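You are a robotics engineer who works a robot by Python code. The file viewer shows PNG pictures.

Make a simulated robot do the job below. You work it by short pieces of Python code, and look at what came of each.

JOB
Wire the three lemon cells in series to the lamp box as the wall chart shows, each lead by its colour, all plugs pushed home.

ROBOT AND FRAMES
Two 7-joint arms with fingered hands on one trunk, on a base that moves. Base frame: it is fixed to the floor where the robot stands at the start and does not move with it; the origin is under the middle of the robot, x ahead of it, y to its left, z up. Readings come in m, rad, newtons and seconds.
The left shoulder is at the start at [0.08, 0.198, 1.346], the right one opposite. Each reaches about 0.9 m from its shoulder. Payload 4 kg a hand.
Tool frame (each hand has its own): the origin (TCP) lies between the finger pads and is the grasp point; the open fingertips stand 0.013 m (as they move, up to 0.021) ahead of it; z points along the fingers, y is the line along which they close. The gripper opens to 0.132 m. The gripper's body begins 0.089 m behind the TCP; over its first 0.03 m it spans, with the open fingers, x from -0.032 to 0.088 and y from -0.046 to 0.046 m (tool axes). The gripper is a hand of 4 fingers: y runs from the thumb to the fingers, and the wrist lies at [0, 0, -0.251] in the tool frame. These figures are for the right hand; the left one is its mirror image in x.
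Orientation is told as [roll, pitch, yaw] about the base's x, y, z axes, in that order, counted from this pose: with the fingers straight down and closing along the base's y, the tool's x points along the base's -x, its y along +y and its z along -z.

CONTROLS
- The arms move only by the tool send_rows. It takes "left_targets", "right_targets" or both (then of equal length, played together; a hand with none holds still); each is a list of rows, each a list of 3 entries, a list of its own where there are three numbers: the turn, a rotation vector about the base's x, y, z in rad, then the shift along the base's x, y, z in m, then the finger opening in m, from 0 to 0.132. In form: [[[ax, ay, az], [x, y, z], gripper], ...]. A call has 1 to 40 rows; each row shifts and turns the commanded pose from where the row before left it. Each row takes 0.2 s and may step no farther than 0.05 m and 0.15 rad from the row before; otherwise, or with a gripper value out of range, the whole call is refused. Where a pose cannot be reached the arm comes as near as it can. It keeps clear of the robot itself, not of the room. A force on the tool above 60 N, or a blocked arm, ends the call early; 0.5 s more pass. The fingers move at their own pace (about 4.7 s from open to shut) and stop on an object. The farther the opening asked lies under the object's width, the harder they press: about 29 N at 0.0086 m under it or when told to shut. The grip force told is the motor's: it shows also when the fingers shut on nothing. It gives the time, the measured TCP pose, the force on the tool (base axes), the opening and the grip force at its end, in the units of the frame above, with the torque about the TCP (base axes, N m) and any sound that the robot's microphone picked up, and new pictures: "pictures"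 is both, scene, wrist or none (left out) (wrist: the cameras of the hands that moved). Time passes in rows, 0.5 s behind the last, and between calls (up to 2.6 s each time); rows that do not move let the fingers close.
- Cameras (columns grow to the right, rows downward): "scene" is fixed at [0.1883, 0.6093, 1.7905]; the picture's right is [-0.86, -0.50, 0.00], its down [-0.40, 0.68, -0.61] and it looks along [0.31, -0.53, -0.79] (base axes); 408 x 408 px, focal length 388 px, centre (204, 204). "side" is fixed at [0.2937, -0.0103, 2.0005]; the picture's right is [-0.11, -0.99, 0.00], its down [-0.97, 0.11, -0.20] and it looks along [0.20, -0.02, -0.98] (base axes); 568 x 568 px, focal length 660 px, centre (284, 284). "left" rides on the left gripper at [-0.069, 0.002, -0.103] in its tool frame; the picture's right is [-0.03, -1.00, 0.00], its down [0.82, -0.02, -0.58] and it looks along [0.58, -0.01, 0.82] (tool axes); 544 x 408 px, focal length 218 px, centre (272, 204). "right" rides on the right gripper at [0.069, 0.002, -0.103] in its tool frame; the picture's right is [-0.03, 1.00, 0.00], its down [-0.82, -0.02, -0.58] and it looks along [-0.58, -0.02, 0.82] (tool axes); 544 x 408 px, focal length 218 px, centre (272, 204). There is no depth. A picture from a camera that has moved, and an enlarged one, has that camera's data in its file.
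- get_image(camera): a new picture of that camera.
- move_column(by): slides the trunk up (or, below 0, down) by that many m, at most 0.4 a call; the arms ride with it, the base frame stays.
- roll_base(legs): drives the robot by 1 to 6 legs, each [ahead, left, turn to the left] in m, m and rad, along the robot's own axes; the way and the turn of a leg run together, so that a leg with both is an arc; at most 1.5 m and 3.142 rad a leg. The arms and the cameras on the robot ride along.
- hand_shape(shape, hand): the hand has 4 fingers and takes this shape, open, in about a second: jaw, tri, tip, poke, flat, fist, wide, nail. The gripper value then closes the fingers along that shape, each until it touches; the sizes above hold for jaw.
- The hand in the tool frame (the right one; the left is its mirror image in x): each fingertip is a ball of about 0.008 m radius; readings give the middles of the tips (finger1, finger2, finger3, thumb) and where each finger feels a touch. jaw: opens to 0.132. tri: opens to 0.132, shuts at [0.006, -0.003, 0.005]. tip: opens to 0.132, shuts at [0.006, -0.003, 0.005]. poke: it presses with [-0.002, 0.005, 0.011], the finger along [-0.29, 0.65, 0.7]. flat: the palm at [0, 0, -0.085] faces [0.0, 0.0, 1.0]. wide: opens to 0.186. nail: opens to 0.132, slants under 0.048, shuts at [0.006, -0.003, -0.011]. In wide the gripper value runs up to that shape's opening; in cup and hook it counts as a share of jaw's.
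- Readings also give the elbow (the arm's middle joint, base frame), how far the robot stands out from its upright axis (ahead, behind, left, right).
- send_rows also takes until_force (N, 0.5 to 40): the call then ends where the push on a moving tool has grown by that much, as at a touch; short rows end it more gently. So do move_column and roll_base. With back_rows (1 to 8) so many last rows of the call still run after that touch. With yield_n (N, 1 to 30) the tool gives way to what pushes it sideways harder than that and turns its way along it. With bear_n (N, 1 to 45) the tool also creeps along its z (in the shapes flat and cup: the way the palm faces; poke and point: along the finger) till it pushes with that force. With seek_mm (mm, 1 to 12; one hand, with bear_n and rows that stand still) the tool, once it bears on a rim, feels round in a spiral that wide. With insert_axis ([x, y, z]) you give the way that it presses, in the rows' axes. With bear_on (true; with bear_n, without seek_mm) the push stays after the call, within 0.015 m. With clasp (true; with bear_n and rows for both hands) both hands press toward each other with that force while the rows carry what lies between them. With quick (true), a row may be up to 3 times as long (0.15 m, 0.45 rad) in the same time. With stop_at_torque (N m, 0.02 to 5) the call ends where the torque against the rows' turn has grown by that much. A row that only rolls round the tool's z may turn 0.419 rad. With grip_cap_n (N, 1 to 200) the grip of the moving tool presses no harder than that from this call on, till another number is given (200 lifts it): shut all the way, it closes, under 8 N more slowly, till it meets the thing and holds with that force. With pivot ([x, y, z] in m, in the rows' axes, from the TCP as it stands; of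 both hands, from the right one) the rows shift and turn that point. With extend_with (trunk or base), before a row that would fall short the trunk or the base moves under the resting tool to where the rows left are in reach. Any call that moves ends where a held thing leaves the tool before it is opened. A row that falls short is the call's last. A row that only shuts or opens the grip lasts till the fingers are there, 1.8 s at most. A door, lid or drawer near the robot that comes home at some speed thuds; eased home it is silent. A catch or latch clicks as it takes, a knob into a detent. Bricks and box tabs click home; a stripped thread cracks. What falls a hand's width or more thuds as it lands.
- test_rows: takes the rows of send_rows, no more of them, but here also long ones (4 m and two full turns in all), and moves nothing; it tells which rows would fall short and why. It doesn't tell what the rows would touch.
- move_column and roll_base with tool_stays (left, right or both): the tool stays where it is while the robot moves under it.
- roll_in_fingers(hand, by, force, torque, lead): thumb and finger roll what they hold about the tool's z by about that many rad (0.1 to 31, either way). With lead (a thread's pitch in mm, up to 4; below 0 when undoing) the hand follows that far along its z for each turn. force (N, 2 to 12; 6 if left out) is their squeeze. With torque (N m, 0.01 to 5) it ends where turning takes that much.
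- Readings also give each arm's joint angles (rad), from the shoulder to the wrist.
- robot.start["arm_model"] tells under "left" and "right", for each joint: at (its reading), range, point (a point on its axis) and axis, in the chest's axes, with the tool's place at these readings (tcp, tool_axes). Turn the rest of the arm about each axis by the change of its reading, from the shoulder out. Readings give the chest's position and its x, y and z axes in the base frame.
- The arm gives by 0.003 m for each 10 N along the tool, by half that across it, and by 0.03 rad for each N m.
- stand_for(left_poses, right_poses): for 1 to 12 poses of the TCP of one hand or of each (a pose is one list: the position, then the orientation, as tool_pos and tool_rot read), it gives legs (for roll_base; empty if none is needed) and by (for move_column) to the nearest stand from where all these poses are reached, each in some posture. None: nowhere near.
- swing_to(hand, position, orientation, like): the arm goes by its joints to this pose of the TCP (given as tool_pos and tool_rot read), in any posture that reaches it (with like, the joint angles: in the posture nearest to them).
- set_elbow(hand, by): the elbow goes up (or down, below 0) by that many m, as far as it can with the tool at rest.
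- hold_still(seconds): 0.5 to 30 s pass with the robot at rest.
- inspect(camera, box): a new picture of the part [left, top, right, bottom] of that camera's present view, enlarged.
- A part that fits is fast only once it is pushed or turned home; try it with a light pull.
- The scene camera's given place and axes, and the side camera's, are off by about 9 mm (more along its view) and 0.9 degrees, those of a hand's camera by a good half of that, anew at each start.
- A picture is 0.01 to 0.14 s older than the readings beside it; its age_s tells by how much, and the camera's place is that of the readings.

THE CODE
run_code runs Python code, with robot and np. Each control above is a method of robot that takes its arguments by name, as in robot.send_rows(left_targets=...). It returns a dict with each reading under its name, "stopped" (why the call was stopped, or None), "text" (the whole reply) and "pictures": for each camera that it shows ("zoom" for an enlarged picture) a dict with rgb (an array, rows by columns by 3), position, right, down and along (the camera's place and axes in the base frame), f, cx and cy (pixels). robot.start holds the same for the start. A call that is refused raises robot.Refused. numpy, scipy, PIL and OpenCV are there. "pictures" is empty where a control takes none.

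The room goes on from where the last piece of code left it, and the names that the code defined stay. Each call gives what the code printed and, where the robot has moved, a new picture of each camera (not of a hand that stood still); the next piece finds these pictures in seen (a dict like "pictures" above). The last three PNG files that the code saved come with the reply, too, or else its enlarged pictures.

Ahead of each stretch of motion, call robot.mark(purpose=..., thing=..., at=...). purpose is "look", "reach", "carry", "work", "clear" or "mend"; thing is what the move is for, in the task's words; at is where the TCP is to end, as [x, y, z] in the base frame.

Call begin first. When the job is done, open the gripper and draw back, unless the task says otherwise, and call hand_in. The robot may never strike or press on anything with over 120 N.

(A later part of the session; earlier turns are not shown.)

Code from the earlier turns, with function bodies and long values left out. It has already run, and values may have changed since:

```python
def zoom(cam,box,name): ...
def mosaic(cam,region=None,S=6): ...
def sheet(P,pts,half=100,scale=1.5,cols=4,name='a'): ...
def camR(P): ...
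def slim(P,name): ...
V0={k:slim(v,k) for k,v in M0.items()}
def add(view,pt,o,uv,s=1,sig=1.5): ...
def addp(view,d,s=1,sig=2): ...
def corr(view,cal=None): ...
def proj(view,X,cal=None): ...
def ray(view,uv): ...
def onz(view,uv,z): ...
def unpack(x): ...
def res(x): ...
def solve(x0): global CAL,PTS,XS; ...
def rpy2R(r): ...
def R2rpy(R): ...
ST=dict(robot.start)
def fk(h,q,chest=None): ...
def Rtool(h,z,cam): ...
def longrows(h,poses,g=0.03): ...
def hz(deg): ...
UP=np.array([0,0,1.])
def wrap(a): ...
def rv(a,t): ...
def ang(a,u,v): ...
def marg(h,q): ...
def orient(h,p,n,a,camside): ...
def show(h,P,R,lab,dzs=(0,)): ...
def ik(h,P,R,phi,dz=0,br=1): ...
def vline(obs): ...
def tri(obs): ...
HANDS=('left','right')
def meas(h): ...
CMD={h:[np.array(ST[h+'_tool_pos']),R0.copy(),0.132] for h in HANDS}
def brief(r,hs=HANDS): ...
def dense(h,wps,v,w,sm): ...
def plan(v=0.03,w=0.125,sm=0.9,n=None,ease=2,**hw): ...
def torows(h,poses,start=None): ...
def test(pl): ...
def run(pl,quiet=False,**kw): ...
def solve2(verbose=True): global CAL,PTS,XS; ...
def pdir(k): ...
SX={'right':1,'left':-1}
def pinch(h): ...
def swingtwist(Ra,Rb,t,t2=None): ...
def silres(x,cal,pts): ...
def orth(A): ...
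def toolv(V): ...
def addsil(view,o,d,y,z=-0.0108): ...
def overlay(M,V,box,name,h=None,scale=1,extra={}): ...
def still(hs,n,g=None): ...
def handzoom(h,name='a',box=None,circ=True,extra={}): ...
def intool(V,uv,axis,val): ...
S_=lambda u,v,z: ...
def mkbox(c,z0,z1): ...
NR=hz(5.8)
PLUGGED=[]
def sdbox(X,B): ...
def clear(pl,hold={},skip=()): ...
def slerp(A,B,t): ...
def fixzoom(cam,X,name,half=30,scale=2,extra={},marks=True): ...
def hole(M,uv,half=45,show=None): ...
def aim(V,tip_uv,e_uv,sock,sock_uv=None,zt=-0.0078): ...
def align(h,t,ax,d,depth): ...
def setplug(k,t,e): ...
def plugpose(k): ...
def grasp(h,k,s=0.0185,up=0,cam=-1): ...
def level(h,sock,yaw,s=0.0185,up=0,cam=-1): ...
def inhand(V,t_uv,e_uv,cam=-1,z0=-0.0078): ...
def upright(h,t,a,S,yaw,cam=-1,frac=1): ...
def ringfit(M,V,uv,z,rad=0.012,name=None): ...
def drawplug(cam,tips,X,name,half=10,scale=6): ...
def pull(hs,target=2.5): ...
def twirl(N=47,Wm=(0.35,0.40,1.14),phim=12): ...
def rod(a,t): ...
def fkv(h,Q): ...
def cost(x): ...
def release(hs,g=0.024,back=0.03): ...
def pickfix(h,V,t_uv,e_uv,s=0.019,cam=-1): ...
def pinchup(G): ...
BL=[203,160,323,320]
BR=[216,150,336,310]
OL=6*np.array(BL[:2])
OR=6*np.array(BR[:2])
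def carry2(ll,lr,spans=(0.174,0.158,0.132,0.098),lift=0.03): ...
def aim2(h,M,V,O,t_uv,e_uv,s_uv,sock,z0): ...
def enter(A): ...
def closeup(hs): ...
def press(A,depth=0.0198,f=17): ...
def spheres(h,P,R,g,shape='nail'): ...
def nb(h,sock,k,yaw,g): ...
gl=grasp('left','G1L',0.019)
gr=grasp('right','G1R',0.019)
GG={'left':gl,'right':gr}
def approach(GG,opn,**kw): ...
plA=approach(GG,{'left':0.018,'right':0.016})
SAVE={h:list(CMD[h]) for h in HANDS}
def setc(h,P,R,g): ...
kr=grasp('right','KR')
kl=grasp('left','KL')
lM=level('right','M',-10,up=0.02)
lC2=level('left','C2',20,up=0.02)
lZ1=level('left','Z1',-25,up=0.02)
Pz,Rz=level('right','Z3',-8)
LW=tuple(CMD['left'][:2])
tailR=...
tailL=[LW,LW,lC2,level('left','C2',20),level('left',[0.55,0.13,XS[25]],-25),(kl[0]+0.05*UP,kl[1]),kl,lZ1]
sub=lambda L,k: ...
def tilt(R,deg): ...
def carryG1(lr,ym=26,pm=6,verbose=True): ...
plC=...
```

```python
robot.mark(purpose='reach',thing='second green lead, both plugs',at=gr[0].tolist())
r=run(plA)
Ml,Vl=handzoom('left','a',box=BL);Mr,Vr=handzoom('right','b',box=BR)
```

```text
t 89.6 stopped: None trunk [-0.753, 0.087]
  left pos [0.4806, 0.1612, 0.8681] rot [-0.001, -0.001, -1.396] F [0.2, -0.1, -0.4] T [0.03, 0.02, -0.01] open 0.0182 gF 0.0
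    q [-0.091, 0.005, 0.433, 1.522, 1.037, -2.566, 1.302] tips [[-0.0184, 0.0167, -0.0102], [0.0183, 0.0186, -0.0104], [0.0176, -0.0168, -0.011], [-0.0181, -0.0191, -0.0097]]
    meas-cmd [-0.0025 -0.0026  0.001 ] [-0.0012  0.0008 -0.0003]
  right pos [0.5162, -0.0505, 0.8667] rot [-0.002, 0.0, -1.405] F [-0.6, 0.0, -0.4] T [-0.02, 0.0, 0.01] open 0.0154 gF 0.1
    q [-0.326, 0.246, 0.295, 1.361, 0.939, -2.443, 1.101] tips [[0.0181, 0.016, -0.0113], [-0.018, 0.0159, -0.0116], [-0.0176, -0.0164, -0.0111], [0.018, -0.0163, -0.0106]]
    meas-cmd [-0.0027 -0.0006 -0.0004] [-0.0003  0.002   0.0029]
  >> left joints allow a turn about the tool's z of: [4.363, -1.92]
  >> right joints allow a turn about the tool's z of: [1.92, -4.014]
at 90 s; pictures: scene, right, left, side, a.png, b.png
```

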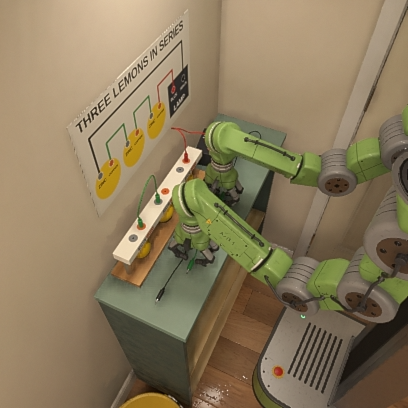

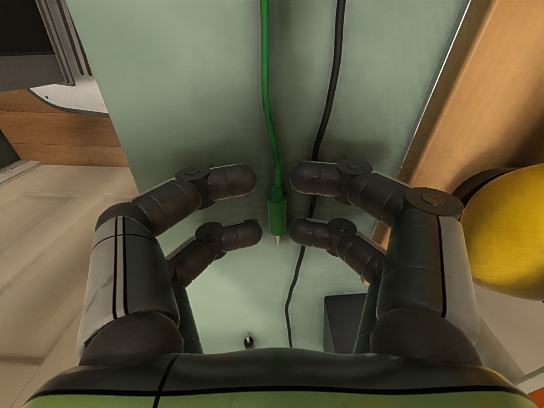

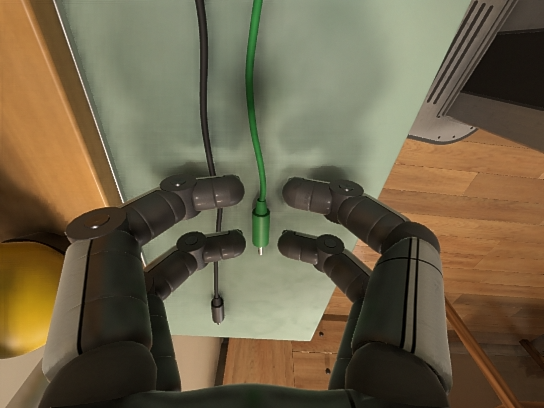

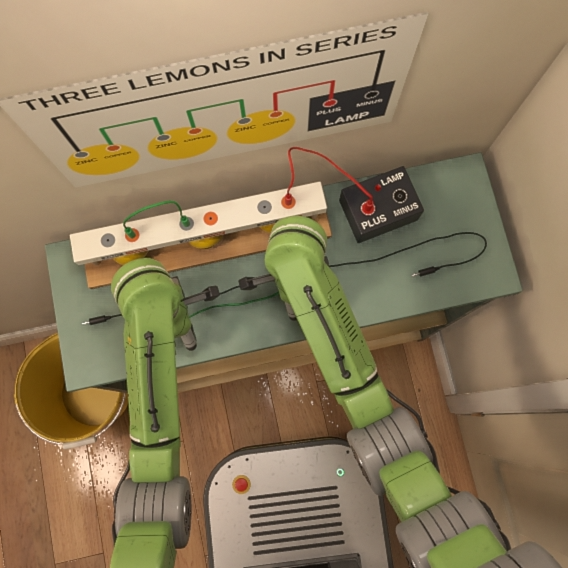

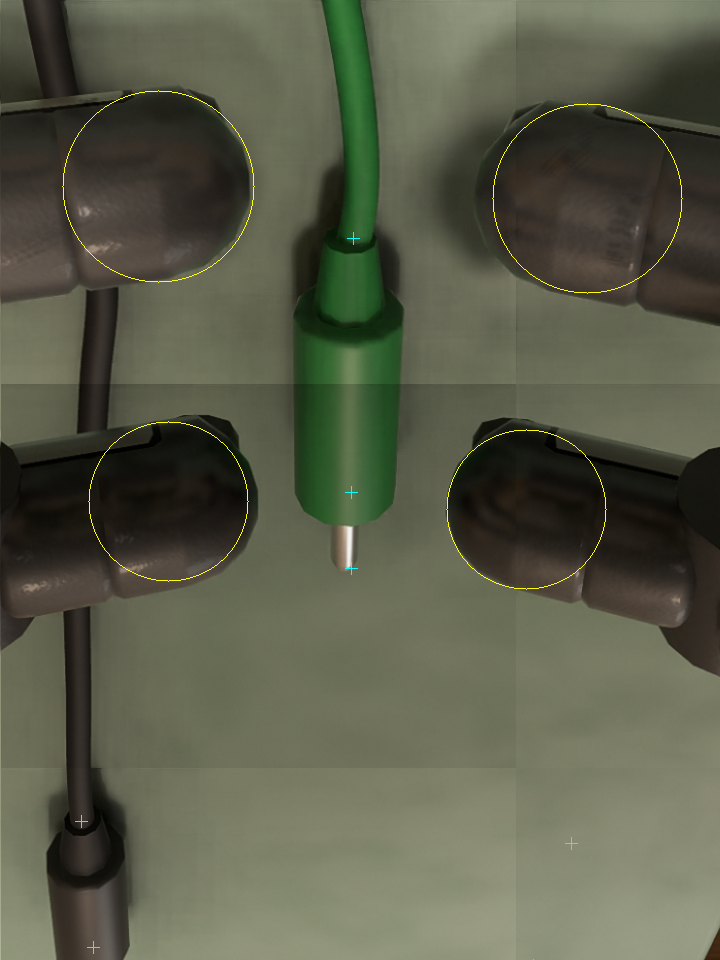

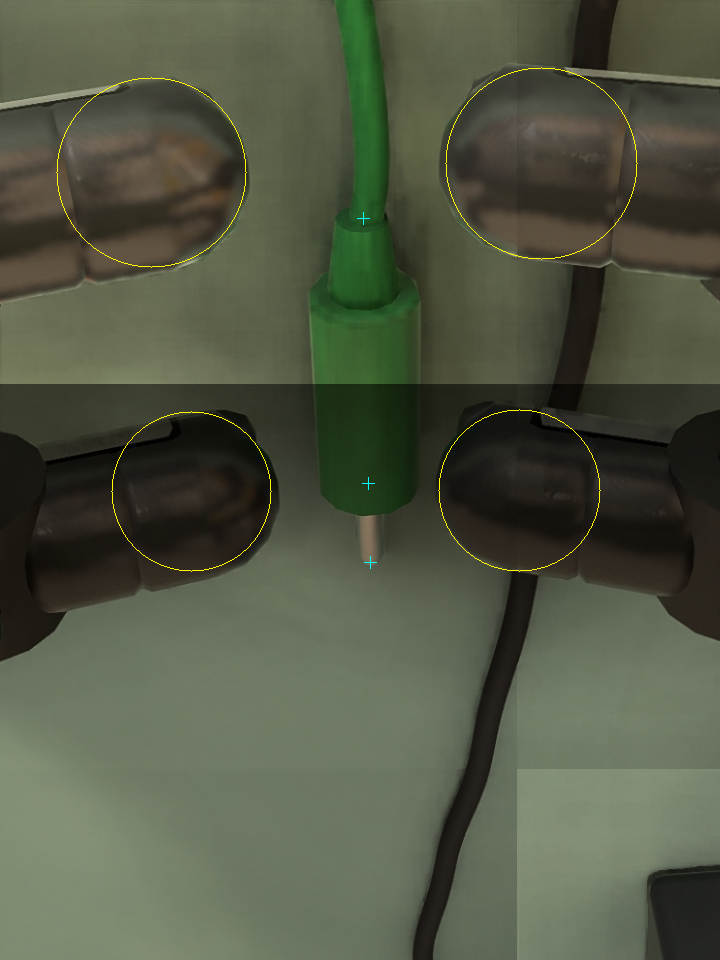

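```python
G={'left':pickfix('left',Vl,OL+(344,569),OL+(351,239),0.0185),'right':pickfix('right',Vr,OR+(371,562),OR+(362,219),0.0195)}
r=pinchup(G)
Ml,Vl=handzoom('left','a',box=BL,circ=False);Mr,Vr=handzoom('right','b',box=BR,circ=False)
```

```text
left t [0.0531 0.0021 0.0124] e [0.0017 0.0015 0.0124] len 0.0514 shift [ 0.001   0.0032 -0.0211] turn [ 0.      0.     -0.6942]
right t [-0.0521  0.0013  0.0122] e [-0.0008  0.0012  0.0122] len 0.0512 shift [ 0.0014 -0.0007 -0.0209] turn [0.     0.     0.0311]
t 91.5 stopped: None trunk [-0.753, 0.087]
  left pos [0.4836, 0.1648, 0.8491] rot [0.0, -0.002, -1.405] F [-0.2, -0.4, 0.8] T [-0.01, -0.01, -0.04] open 0.0183 gF 0.0
    q [-0.08, 0.031, 0.36, 1.515, 0.951, -2.454, 1.196] tips [[-0.0184, 0.0167, -0.0102], [0.0183, 0.0186, -0.0104], [0.0176, -0.0168, -0.011], [-0.0181, -0.0191, -0.0097]]
    meas-cmd [-0.0005 -0.0022  0.0031] [-0.002  -0.0003  0.0029]
  right pos [0.5172, -0.0513, 0.8464] rot [0.002, 0.0, -1.407] F [-0.3, 0.3, 3.7] T [0.01, -0.03, 0.02] open 0.0158 gF 0.0
    q [-0.323, 0.258, 0.244, 1.346, 0.864, -2.337, 1.023] tips [[0.0181, 0.016, -0.0113], [-0.018, 0.0159, -0.0116], [-0.0176, -0.0164, -0.0111], [0.0197, -0.0162, -0.0118]]
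    meas-cmd [-0.0031 -0.0007  0.0002] [ 0.0003 -0.002   0.0004]
  >> left_touch: [-, -, -, [-0.0193, -0.0151, -0.0023]]
  >> right_touch: [-, -, -, [0.0177, -0.0171, -0.0028]]
  >> left joints allow a turn about the tool's z of: [4.189, -1.92]
  >> right joints allow a turn about the tool's z of: [2.094, -4.014]
t 94.4 stopped: None trunk [-0.753, 0.087]
  left pos [0.4853, 0.1641, 0.8467] rot [0.001, -0.004, -1.403] F [0.1, 0.5, 3.1] T [-0.02, 0.0, -0.03] open 0.0014 gF 14.3
    q [-0.08, 0.031, 0.36, 1.513, 0.948, -2.449, 1.194] tips [[-0.0171, 0.0069, -0.0113], [0.0174, 0.0121, -0.0119], [0.0176, -0.01, -0.0122], [-0.0178, -0.0058, -0.0114]]
    meas-cmd [ 0.0012 -0.0029  0.0007] [-0.0038 -0.0016  0.0049]
  right pos [0.5175, -0.0512, 0.8465] rot [0.0, 0.0, -1.407] F [-0.6, 0.1, 3.3] T [0.07, -0.03, -0.01] open 0.0009 gF 14.4
    q [-0.323, 0.258, 0.246, 1.342, 0.866, -2.339, 1.025] tips [[0.0186, 0.0061, -0.0104], [-0.0171, 0.0108, -0.0121], [-0.0179, -0.0108, -0.0116], [0.0187, -0.006, -0.011]]
    meas-cmd [-0.0028 -0.0006  0.0003] [0.     0.     0.0004]
  >> left_mean force: [0.27, 0.44, 2.6]
  >> left_touch: [-, [0.0178, 0.0074, -0.0104], [0.0195, -0.005, -0.0112], [-0.0196, -0.0053, -0.0036]]
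  >> right_mean force: [0.82, -0.24, 3.22]
  >> right_touch: [[0.0178, 0.0076, -0.0033], [-0.0186, 0.0064, -0.0114], [-0.0183, -0.0063, -0.0112], [0.0193, -0.0052, -0.0039]]
  >> left joints allow a turn about the tool's z of: [4.189, -1.92]
  >> right joints allow a turn about the tool's z of: [2.094, -4.014]
at 95 s; pictures: scene, right, left, side, a.png, b.png
```

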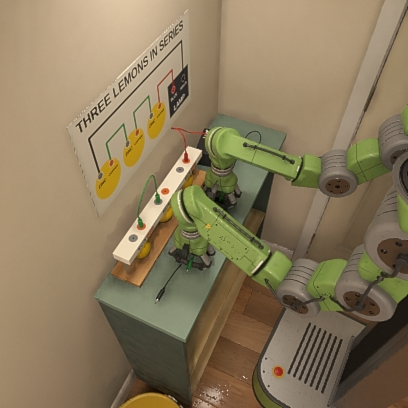

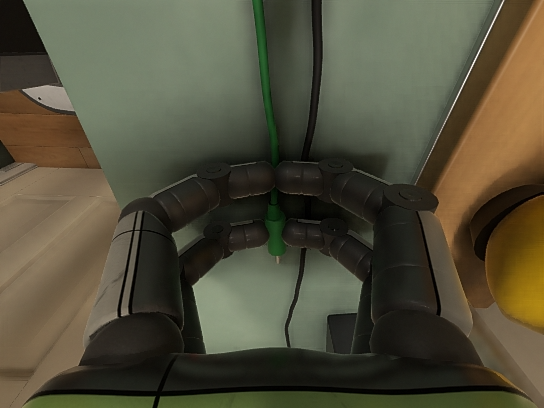

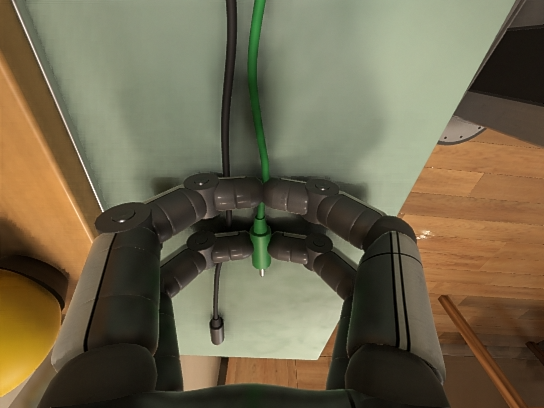

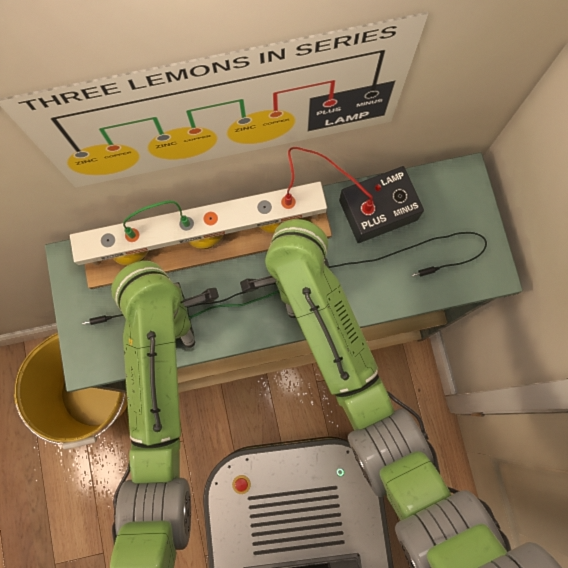

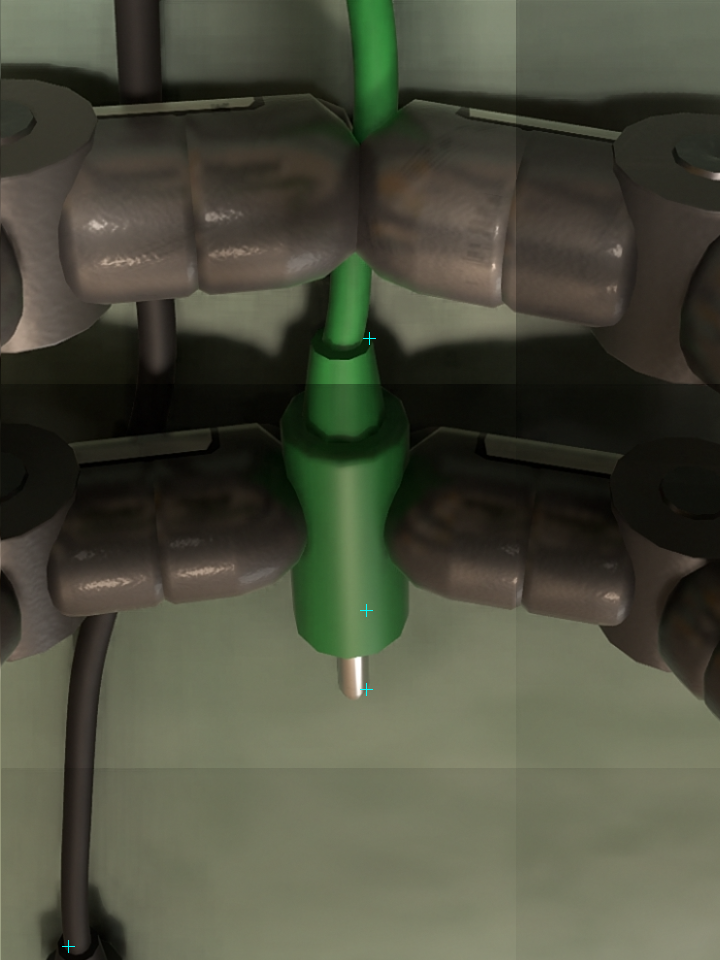

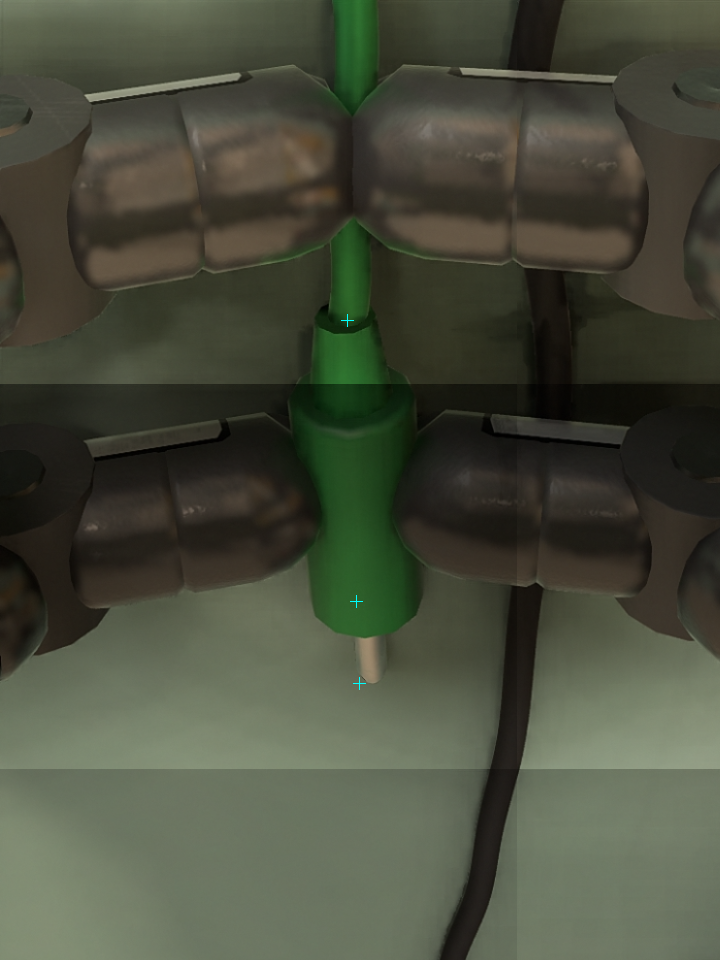

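```python
IH={'left':inhand(Vl,OL+(354,697),OL+(343,343)),'right':inhand(Vr,OR+(372,680),OR+(346,317))}
lr=upright('right',*IH['right'],PTS['Z3']+0.007*UP+[0.001,0,0],-9)
plC=carryG1(lr,27,7);clear(plC,{'left':1,'right':1})
r=test({h:sub(plC[h][:-12],2)+plC[h][-12:]+[(*a,0.0) for a in T] for h,T in(('left',[plC['left'][-1][:2]]*8),('right',tailR))})
if 'every row' in r['text']:
    robot.mark(purpose='carry',thing='second green lead, right plug to the third zinc socket',at=lr[0].tolist())
    r=run(plC)
    Mr,Vr=handzoom('right','b',box=BR,circ=False)
    o_si=fixzoom('side',(PTS['C2']+PTS['Z3'])/2+0.03*UP,'c',90,0.8)
```

```text
left tip [ 0.0515  0.     -0.0083] end [-0.0001  0.0014 -0.0076] axis [ 0.9995 -0.0271 -0.014 ]
right tip [-0.0509  0.001  -0.0077] end [ 0.0007 -0.0005 -0.0079] axis [-0.9996  0.0292  0.0038]
cord span [0.185 0.185 0.185 0.184 0.182 0.179 0.176 0.173 0.17  0.167 0.165 0.162 0.16  0.159 0.157 0.156 0.155 0.154 0.153 0.152 0.151 0.152 0.153 0.154 0.156 0.159
 0.161 0.162 0.163]
clearance of 29 {('left', 'rail'): (0.029, 28), ('left', 'board'): (0.036, 0), ('left', 'table'): (0.003, 0), ('left', 'C1'): (0.0433, 28), ('left', 'Z2'): (0.0432, 28), ('right', 'rail'): (0.0074, 28), ('right', 'board'): (0.0254, 0), ('right', 'table'): (0.0034, 0), ('right', 'C3'): (0.0102, 28), 'hands': (0.0306, 0)}
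29 rows: every row is in reach
left fingertips at the last pose, as now bent (base frame): [[0.57, 0.14, 1.05], [0.571, 0.145, 1.014], [0.563, 0.125, 1.014], [0.566, 0.128, 1.05]]
right fingertips at the last pose, as now bent (base frame): [[0.639, -0.255, 0.982], [0.637, -0.259, 0.946], [0.641, -0.238, 0.946], [0.642, -0.243, 0.983]]
t 101.6 stopped: None trunk [-0.753, 0.087]
  left pos [0.5791, 0.1303, 1.0323] rot [-0.733, -1.569, 0.348] F [-0.7, -0.2, -0.6] T [-0.02, 0.0, 0.01] open 0.0005 gF 14.0
    q [0.098, -0.176, -0.103, 2.051, 1.356, -0.6, 0.572] tips [[-0.0187, 0.0077, -0.0099], [0.0174, 0.0121, -0.0119], [0.0176, -0.01, -0.0122], [-0.0178, -0.0058, -0.0114]]
    meas-cmd [-0.0001 -0.0018 -0.0011] [-0.0006  0.0017 -0.001 ]
  right pos [0.641, -0.0158, 1.0232] rot [-1.241, 1.548, 1.744] F [-0.5, -0.3, 0.6] T [-0.04, 0.02, 0.01] open 0.0002 gF 13.6
    q [-0.62, -0.257, 0.801, 1.04, 1.354, 0.906, -0.241] tips [[0.0183, 0.0069, -0.0101], [-0.0171, 0.0108, -0.0121], [-0.0179, -0.0108, -0.0116], [0.0184, -0.0059, -0.0103]]
    meas-cmd [-0.0032 -0.0011 -0.0015] [-0.0069  0.0047  0.0006]
  >> left_touch: [-, [0.0179, 0.0063, -0.0114], [0.0193, -0.0041, -0.0108], -]
  >> right_touch: [-, [-0.0188, 0.0053, -0.011], [-0.018, -0.0057, -0.0097], -]
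  >> left joints allow a turn about the tool's z of: [3.491, -3.316]
  >> right joints allow a turn about the tool's z of: [3.316, -3.142]
side origin 876 696 scale 0.8
at 105 s; pictures: scene, right, left, side, b.png, c.png
```

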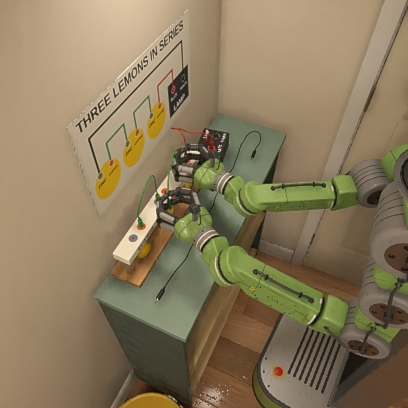

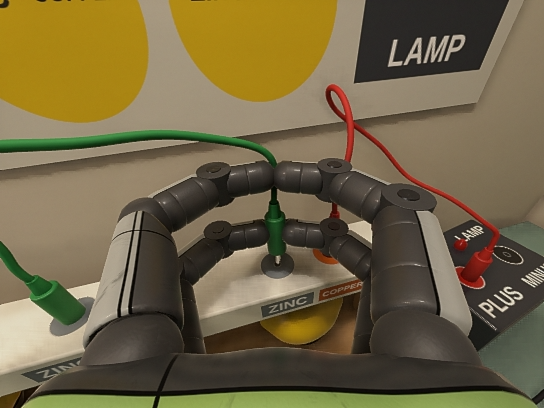

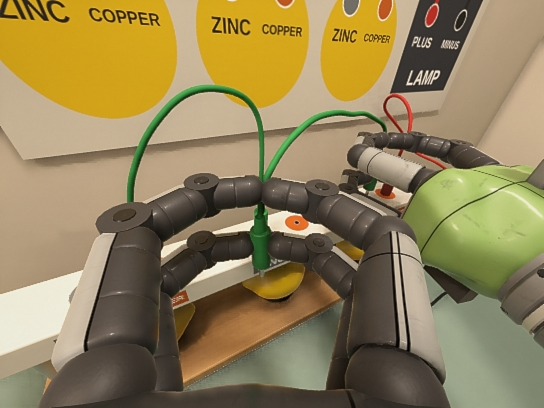

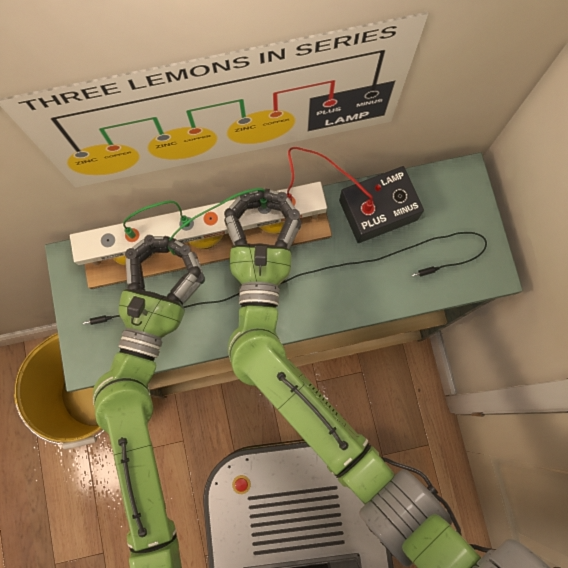

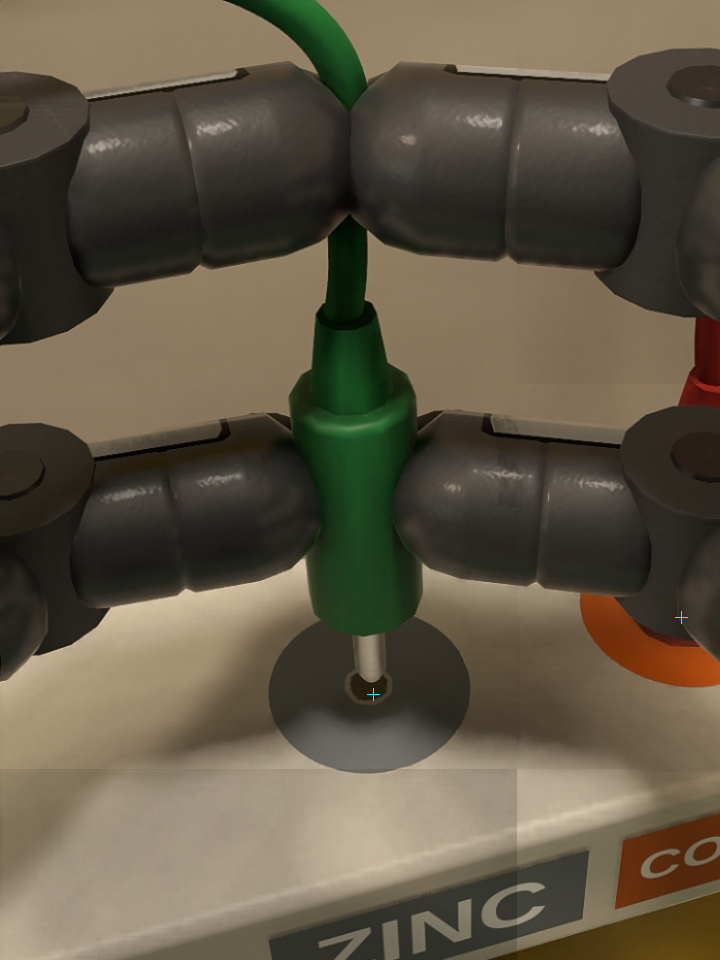

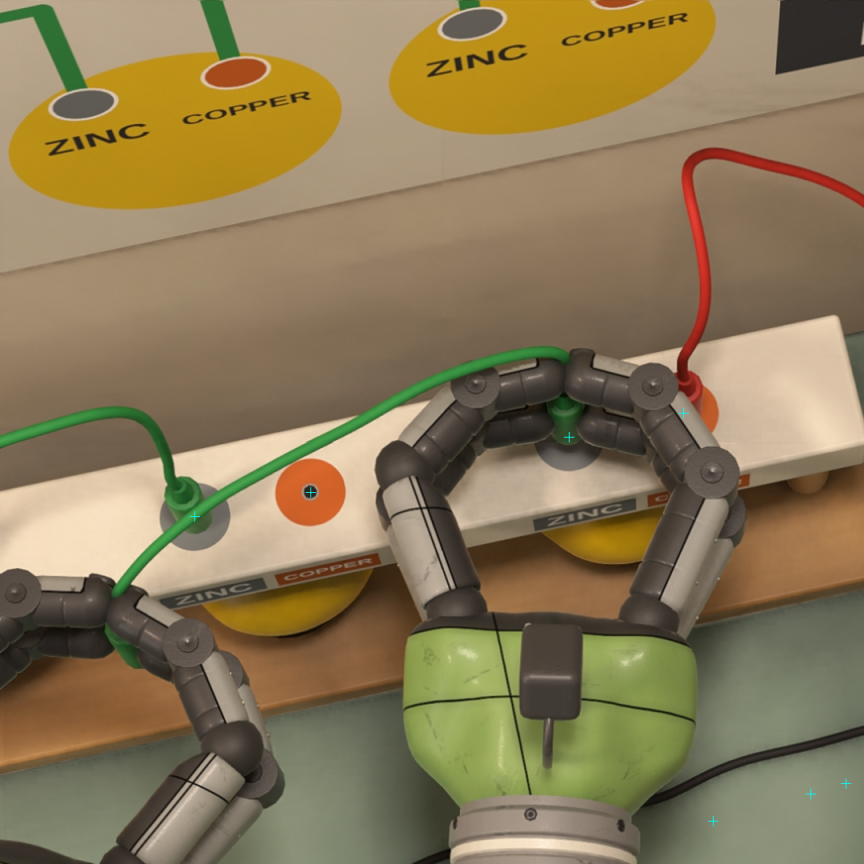

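```python
A={'right':aim2('right',Mr,Vr,OR,(371,680),(346,314),(369,687),'Z3',-0.008)}
drawplug('side',[(A['right']['T'],A['right']['A'])],PTS['Z3']+0.025*UP,'a');print(toolv(Vr)[0]-CMD['right'][0])
```

```text
right tip [-0.0505  0.0008 -0.008 ] end [ 0.0011 -0.0005 -0.008 ] axis [-0.9996  0.0267 -0.0004]
ring r 0.01212 inliers 103 plane [ 0.6368 -0.0127  0.9669] by size [ 0.6358 -0.0126  0.9682] hole [ 0.6366 -0.0127  0.9669]
right tip->socket [ 0.003  -0.0001 -0.0047] in tool [-0.0047 -0.0003  0.003 ] axis [-0.0079 -0.0042 -1.    ]
[-0.0032  0.0007 -0.0015]
at 106 s; pictures: a.png
```

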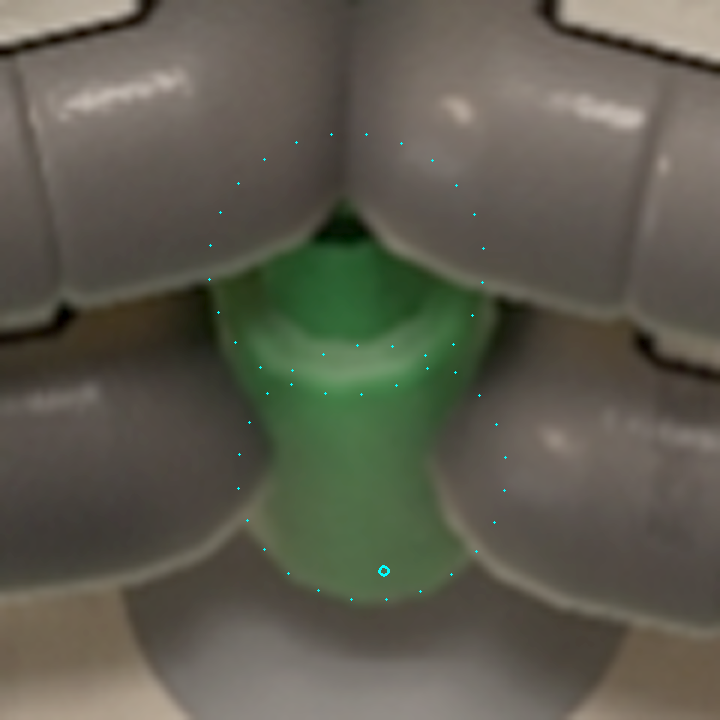

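```python
h='right';A[h]['R']=CMD[h][1];A[h]['P']=CMD[h][0]+A[h]['d']+[-0.0009,0,-0.0005]
robot.mark(purpose='work',thing='green plug into the third zinc socket',at=(A[h]['P']-0.014*UP).tolist())
r=enter(A);closeup([h])
```

```text
t 107.2 stopped: None trunk [-0.754, 0.086]
  right pos [0.6431, -0.0152, 1.015] rot [-1.251, 1.549, 1.738] F [0.1, -0.9, 0.7] T [-0.03, -0.04, 0.0] open 0.0001 gF 14.1
    q [-0.614, -0.23, 0.771, 1.019, 1.333, 0.899, -0.208] tips [[0.0183, 0.0069, -0.0101], [-0.0171, 0.0108, -0.0121], [-0.0179, -0.0108, -0.0116], [0.0184, -0.0059, -0.0103]]
    meas-cmd [-0.0032 -0.0004 -0.0015] [-0.0079  0.0043  0.0045]
  >> left_touch: [-, [0.0176, 0.0075, -0.0112], [0.0192, -0.0048, -0.0114], -]
  >> right_touch: [-, [-0.0192, 0.006, -0.0095], [-0.0184, -0.0064, -0.0097], -]
  >> right joints allow a turn about the tool's z of: [3.316, -3.142]
at 107 s; pictures: scene, right, side, a.png
```

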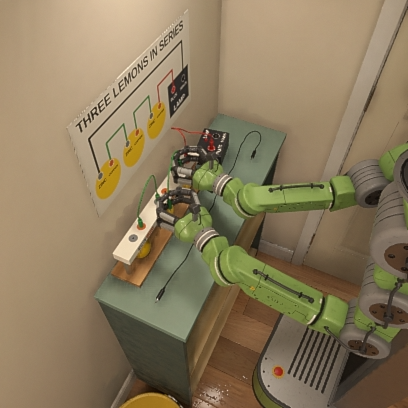

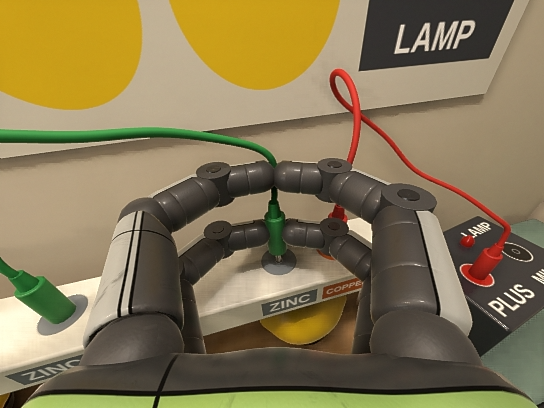

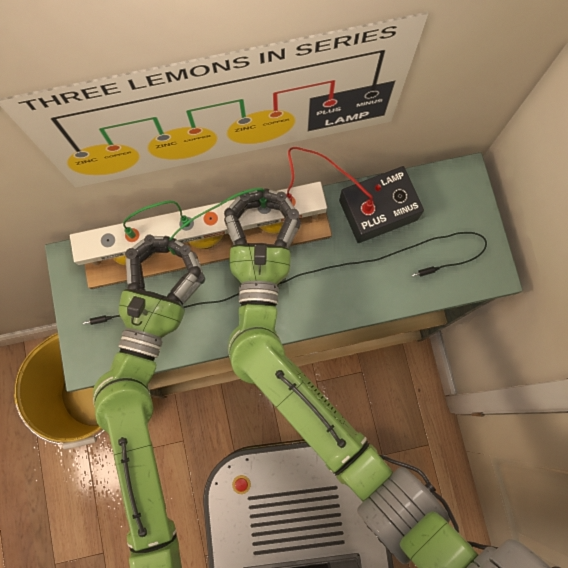

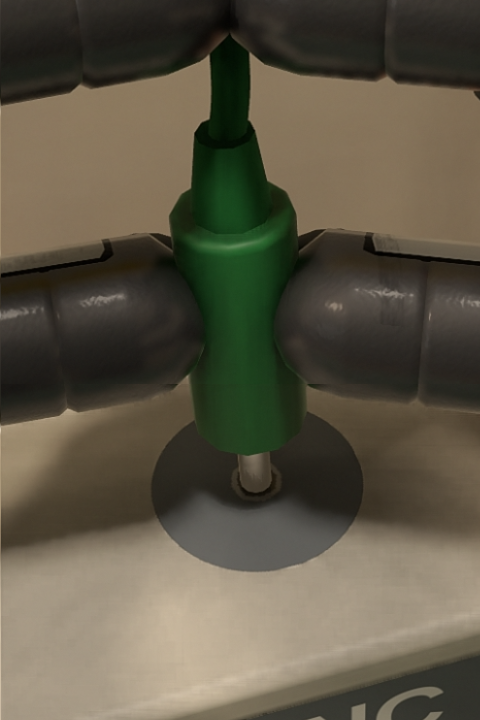

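```python
def pull(hs):
    pl_={}
    for h in hs:
        F=ST[h+'_mean force'][2];P,R,g=CMD[h];d=(0.0043 if h=='left' else 0.0036)+F/2700
        pl_[h]=[(P+UP*d*0.5,R,g)]+[(P+UP*d,R,g)]*2
    return run(pl_)
r=press(A)
if 'snap' in r['text'] and not r['stopped']: r=pull([h])
closeup([h])
o1=fixzoom('side',PTS['KR_e'],'b',40,1.5);o3=fixzoom('scene',PTS['KR_e'],'c',20,3)
```

```text
t 109.5 stopped: None trunk [-0.754, 0.086]
  right pos [0.6441, -0.016, 1.0036] rot [-1.396, 1.546, 1.589] F [-0.1, -1.9, 8.0] T [-0.09, 0.06, 0.0] open 0.0001 gF 21.9
    q [-0.613, -0.204, 0.731, 1.0, 1.293, 0.899, -0.154] tips [[0.0183, 0.0069, -0.0101], [-0.0171, 0.0108, -0.0121], [-0.0181, -0.0098, -0.0125], [0.0184, -0.0059, -0.0103]]
    meas-cmd [-0.0022 -0.0012  0.0039] [-0.0046  0.0012  0.0005]
  >> left_mean force: [0.12, 0.07, -0.13]
  >> left_touch: [-, [0.018, 0.0066, -0.011], [0.0186, -0.0046, -0.0113], -]
  >> right_mean force: [-0.25, -0.77, 8.11]
  >> right_touch: [-, [-0.0187, 0.0056, -0.0092], [-0.0167, -0.0061, -0.0102], -]
  >> right joints allow a turn about the tool's z of: [3.316, -3.316]
  >> heard: snap
t 110.6 stopped: None trunk [-0.754, 0.086]
  right pos [0.6428, -0.0161, 1.0024] rot [-1.17, 1.548, 1.815] F [0.0, -0.1, -4.0] T [-0.02, -0.06, 0.04] open 0.0001 gF 22.1
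    q [-0.614, -0.215, 0.744, 1.005, 1.306, 0.899, -0.169] tips [[0.0183, 0.0069, -0.0101], [-0.0171, 0.0108, -0.0121], [-0.0178, -0.0109, -0.0115], [0.0184, -0.0059, -0.0103]]
    meas-cmd [-0.0035 -0.0013 -0.0039] [-0.0073  0.0063  0.0006]
  >> left_touch: [-, [0.0179, 0.0076, -0.011], [0.0191, -0.0054, -0.011], -]
  >> right_touch: [-, [-0.0192, 0.0056, -0.01], [-0.018, -0.0058, -0.0104], -]
  >> right joints allow a turn about the tool's z of: [3.316, -3.142]
side origin 2376 1374 scale 1.5
scene origin 1410 786 scale 3
at 113 s; pictures: scene, right, side, a.png, b.png, c.png
```

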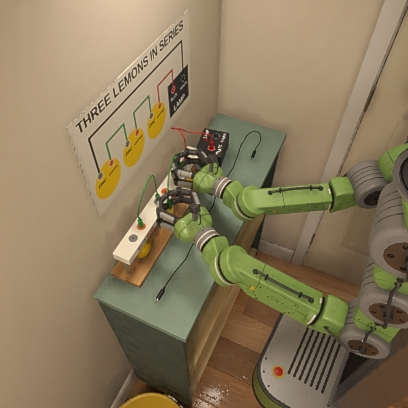

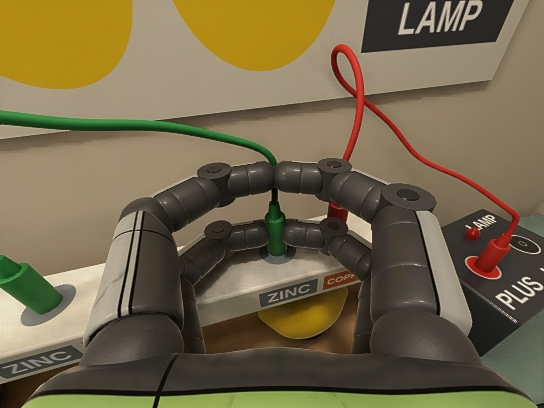

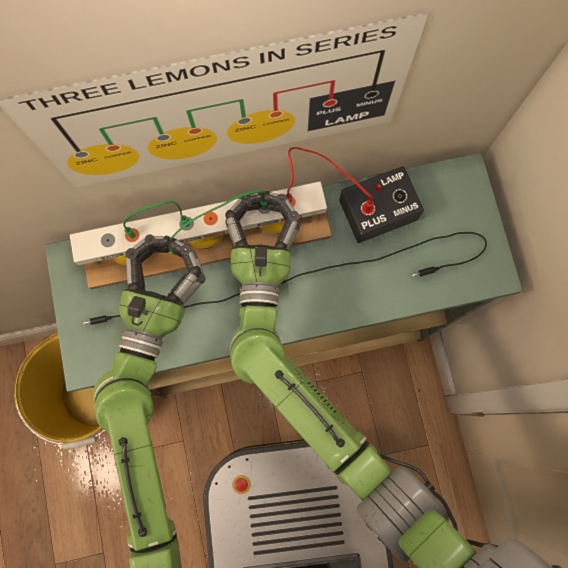

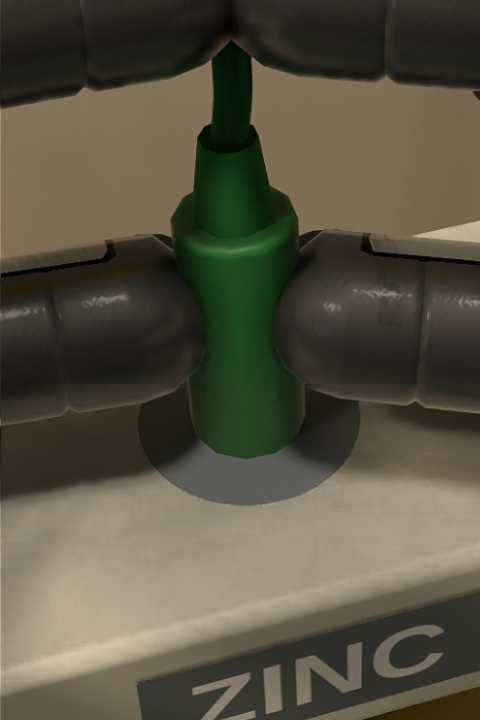

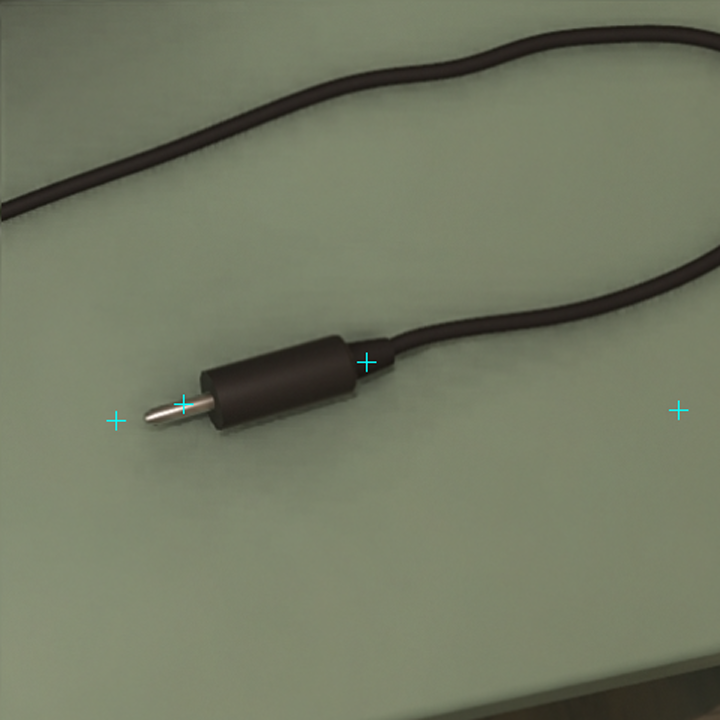

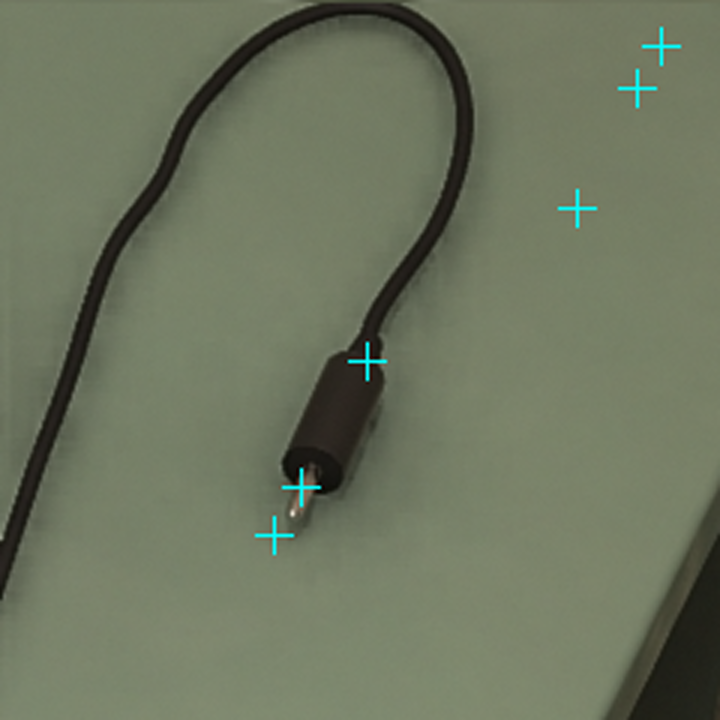

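```python
robot.mark(purpose='clear',thing='green plug in the third zinc socket',at=(CMD[h][0]-0.03*CMD[h][1][:,2]).tolist())
r=release([h],g=0.02);PLUGGED[:]=['P','C3','C1','Z2','Z3']
setplug('KR',onz(V0['side'],o1+np.array((144,419))/1.5,XS[24]),onz(V0['side'],o1+np.array((391,348))/1.5,XS[24]))
kr=grasp('right','KR',0.019)
Ml,Vl=handzoom('left','b',box=BL,circ=False);closeup(['right'])
lC2=upright('left',*IH['left'],PTS['C2']+0.007*UP+[0.001,0.001,0],21)
def toC2(pm):
    P0,Rs=CMD['left'][:2]
    return plan(w=0.08,v=0.012,left=[(P0*0.7+lC2[0]*0.3+0.003*UP-0.008*NR,tilt(slerp(Rs,lC2[1],0.28),pm)),(lC2[0]+0.012*UP-0.012*NR,tilt(lC2[1],pm*0.4)),(*lC2,None,0.008)])['left']
def toKL(pm):
    Pb,Rb=level('left','C2',21);Pb=Pb-0.03*Rb[:,2]+0.004*UP;sv=list(CMD['left']);setc('left',Pb,Rb,0.02)
    m=level('left',[0.555,0.13,XS[25]],-14,up=0.0);m=(m[0],tilt(m[1],pm))
    p_=plan(left=[m,(m[0]*0.6+kl[0]*0.4+0.04*UP,swingtwist(level('left','C2',-25)[1],kl[1],0.3)),(kl[0]+0.05*UP,kl[1]),(kl[0]+0.02*UP,kl[1],0.02,0.015)])['left'];CMD['left']=sv
    return [(*level('left','C2',21),0),(Pb,Rb,0.02)]+p_
P0,Rs=CMD['right'][:2]
plR=plan(right=[(P0*0.55+kr[0]*0.45+0.05*UP-0.025*NR,slerp(Rs,kr[1],0.35)),(kr[0]+0.05*UP,kr[1]),(kr[0]+0.02*UP,kr[1],0.02,0.015)])['right']
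plL=toC2(6);nd=len(plR)+2-len(plL);print(len(plR),len(plL),nd)
both={'right':plR+[plR[-1]]*2,'left':still(['left'],nd)['left']+plL};clear(both,{'left':1})
tk=toKL(0);tk=tk[:2]+sub(tk[2:],2)+[(*kl,0.02),(*lZ1,0)]
r=test({'right':sub(both['right'],2)+[plR[-1]]*(len(tk)-2)+[(*kr,0),(*lM,0)],'left':sub(both['left'],2)+tk})
```

```text
t 115.0 stopped: None trunk [-0.754, 0.086]
  right pos [0.6147, -0.0092, 1.0078] rot [-1.198, 1.548, 1.787] F [0.0, -0.7, 0.7] T [-0.03, 0.0, -0.01] open 0.0211 gF 0.1
    q [-0.674, -0.302, 0.784, 1.072, 1.306, 0.97, -0.216] tips [[0.0174, 0.0175, -0.011], [-0.0188, 0.0186, -0.0109], [-0.018, -0.0178, -0.0116], [0.0189, -0.0184, -0.011]]
    meas-cmd [-0.002   0.0009 -0.0003] [-0.0071  0.0056  0.0006]
  >> left_touch: [-, [0.0189, 0.0073, -0.0106], [0.0189, -0.0046, -0.0115], -]
  >> right joints allow a turn about the tool's z of: [3.316, -3.142]
KR [ 0.5171 -0.2724  0.8553] 99.4 len 0.0514
20 14 8
clearance of 22 {('left', 'rail'): (0.008, 21), ('left', 'C1'): (0.0433, 0), ('left', 'Z2'): (0.0111, 21), ('left', 'Z3'): (0.0238, 21), ('right', 'rail'): (0.0157, 0), ('right', 'box'): (0.0287, 19), ('right', 'table'): (0.0208, 21), ('right', 'C3'): (0.0311, 0), ('right', 'Z3'): (0.02, 0), 'hands': (0.0421, 0)}
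28 rows: every row is in reach
left fingertips at the last pose, as now bent (base frame): [[0.609, 0.251, 1.04], [0.61, 0.257, 1.004], [0.6, 0.237, 1.004], [0.603, 0.24, 1.04]]
right fingertips at the last pose, as now bent (base frame): [[0.638, -0.266, 0.982], [0.637, -0.267, 0.946], [0.644, -0.231, 0.946], [0.644, -0.231, 0.983]]
at 118 s; pictures: scene, right, left, side, b.png, a.png
```

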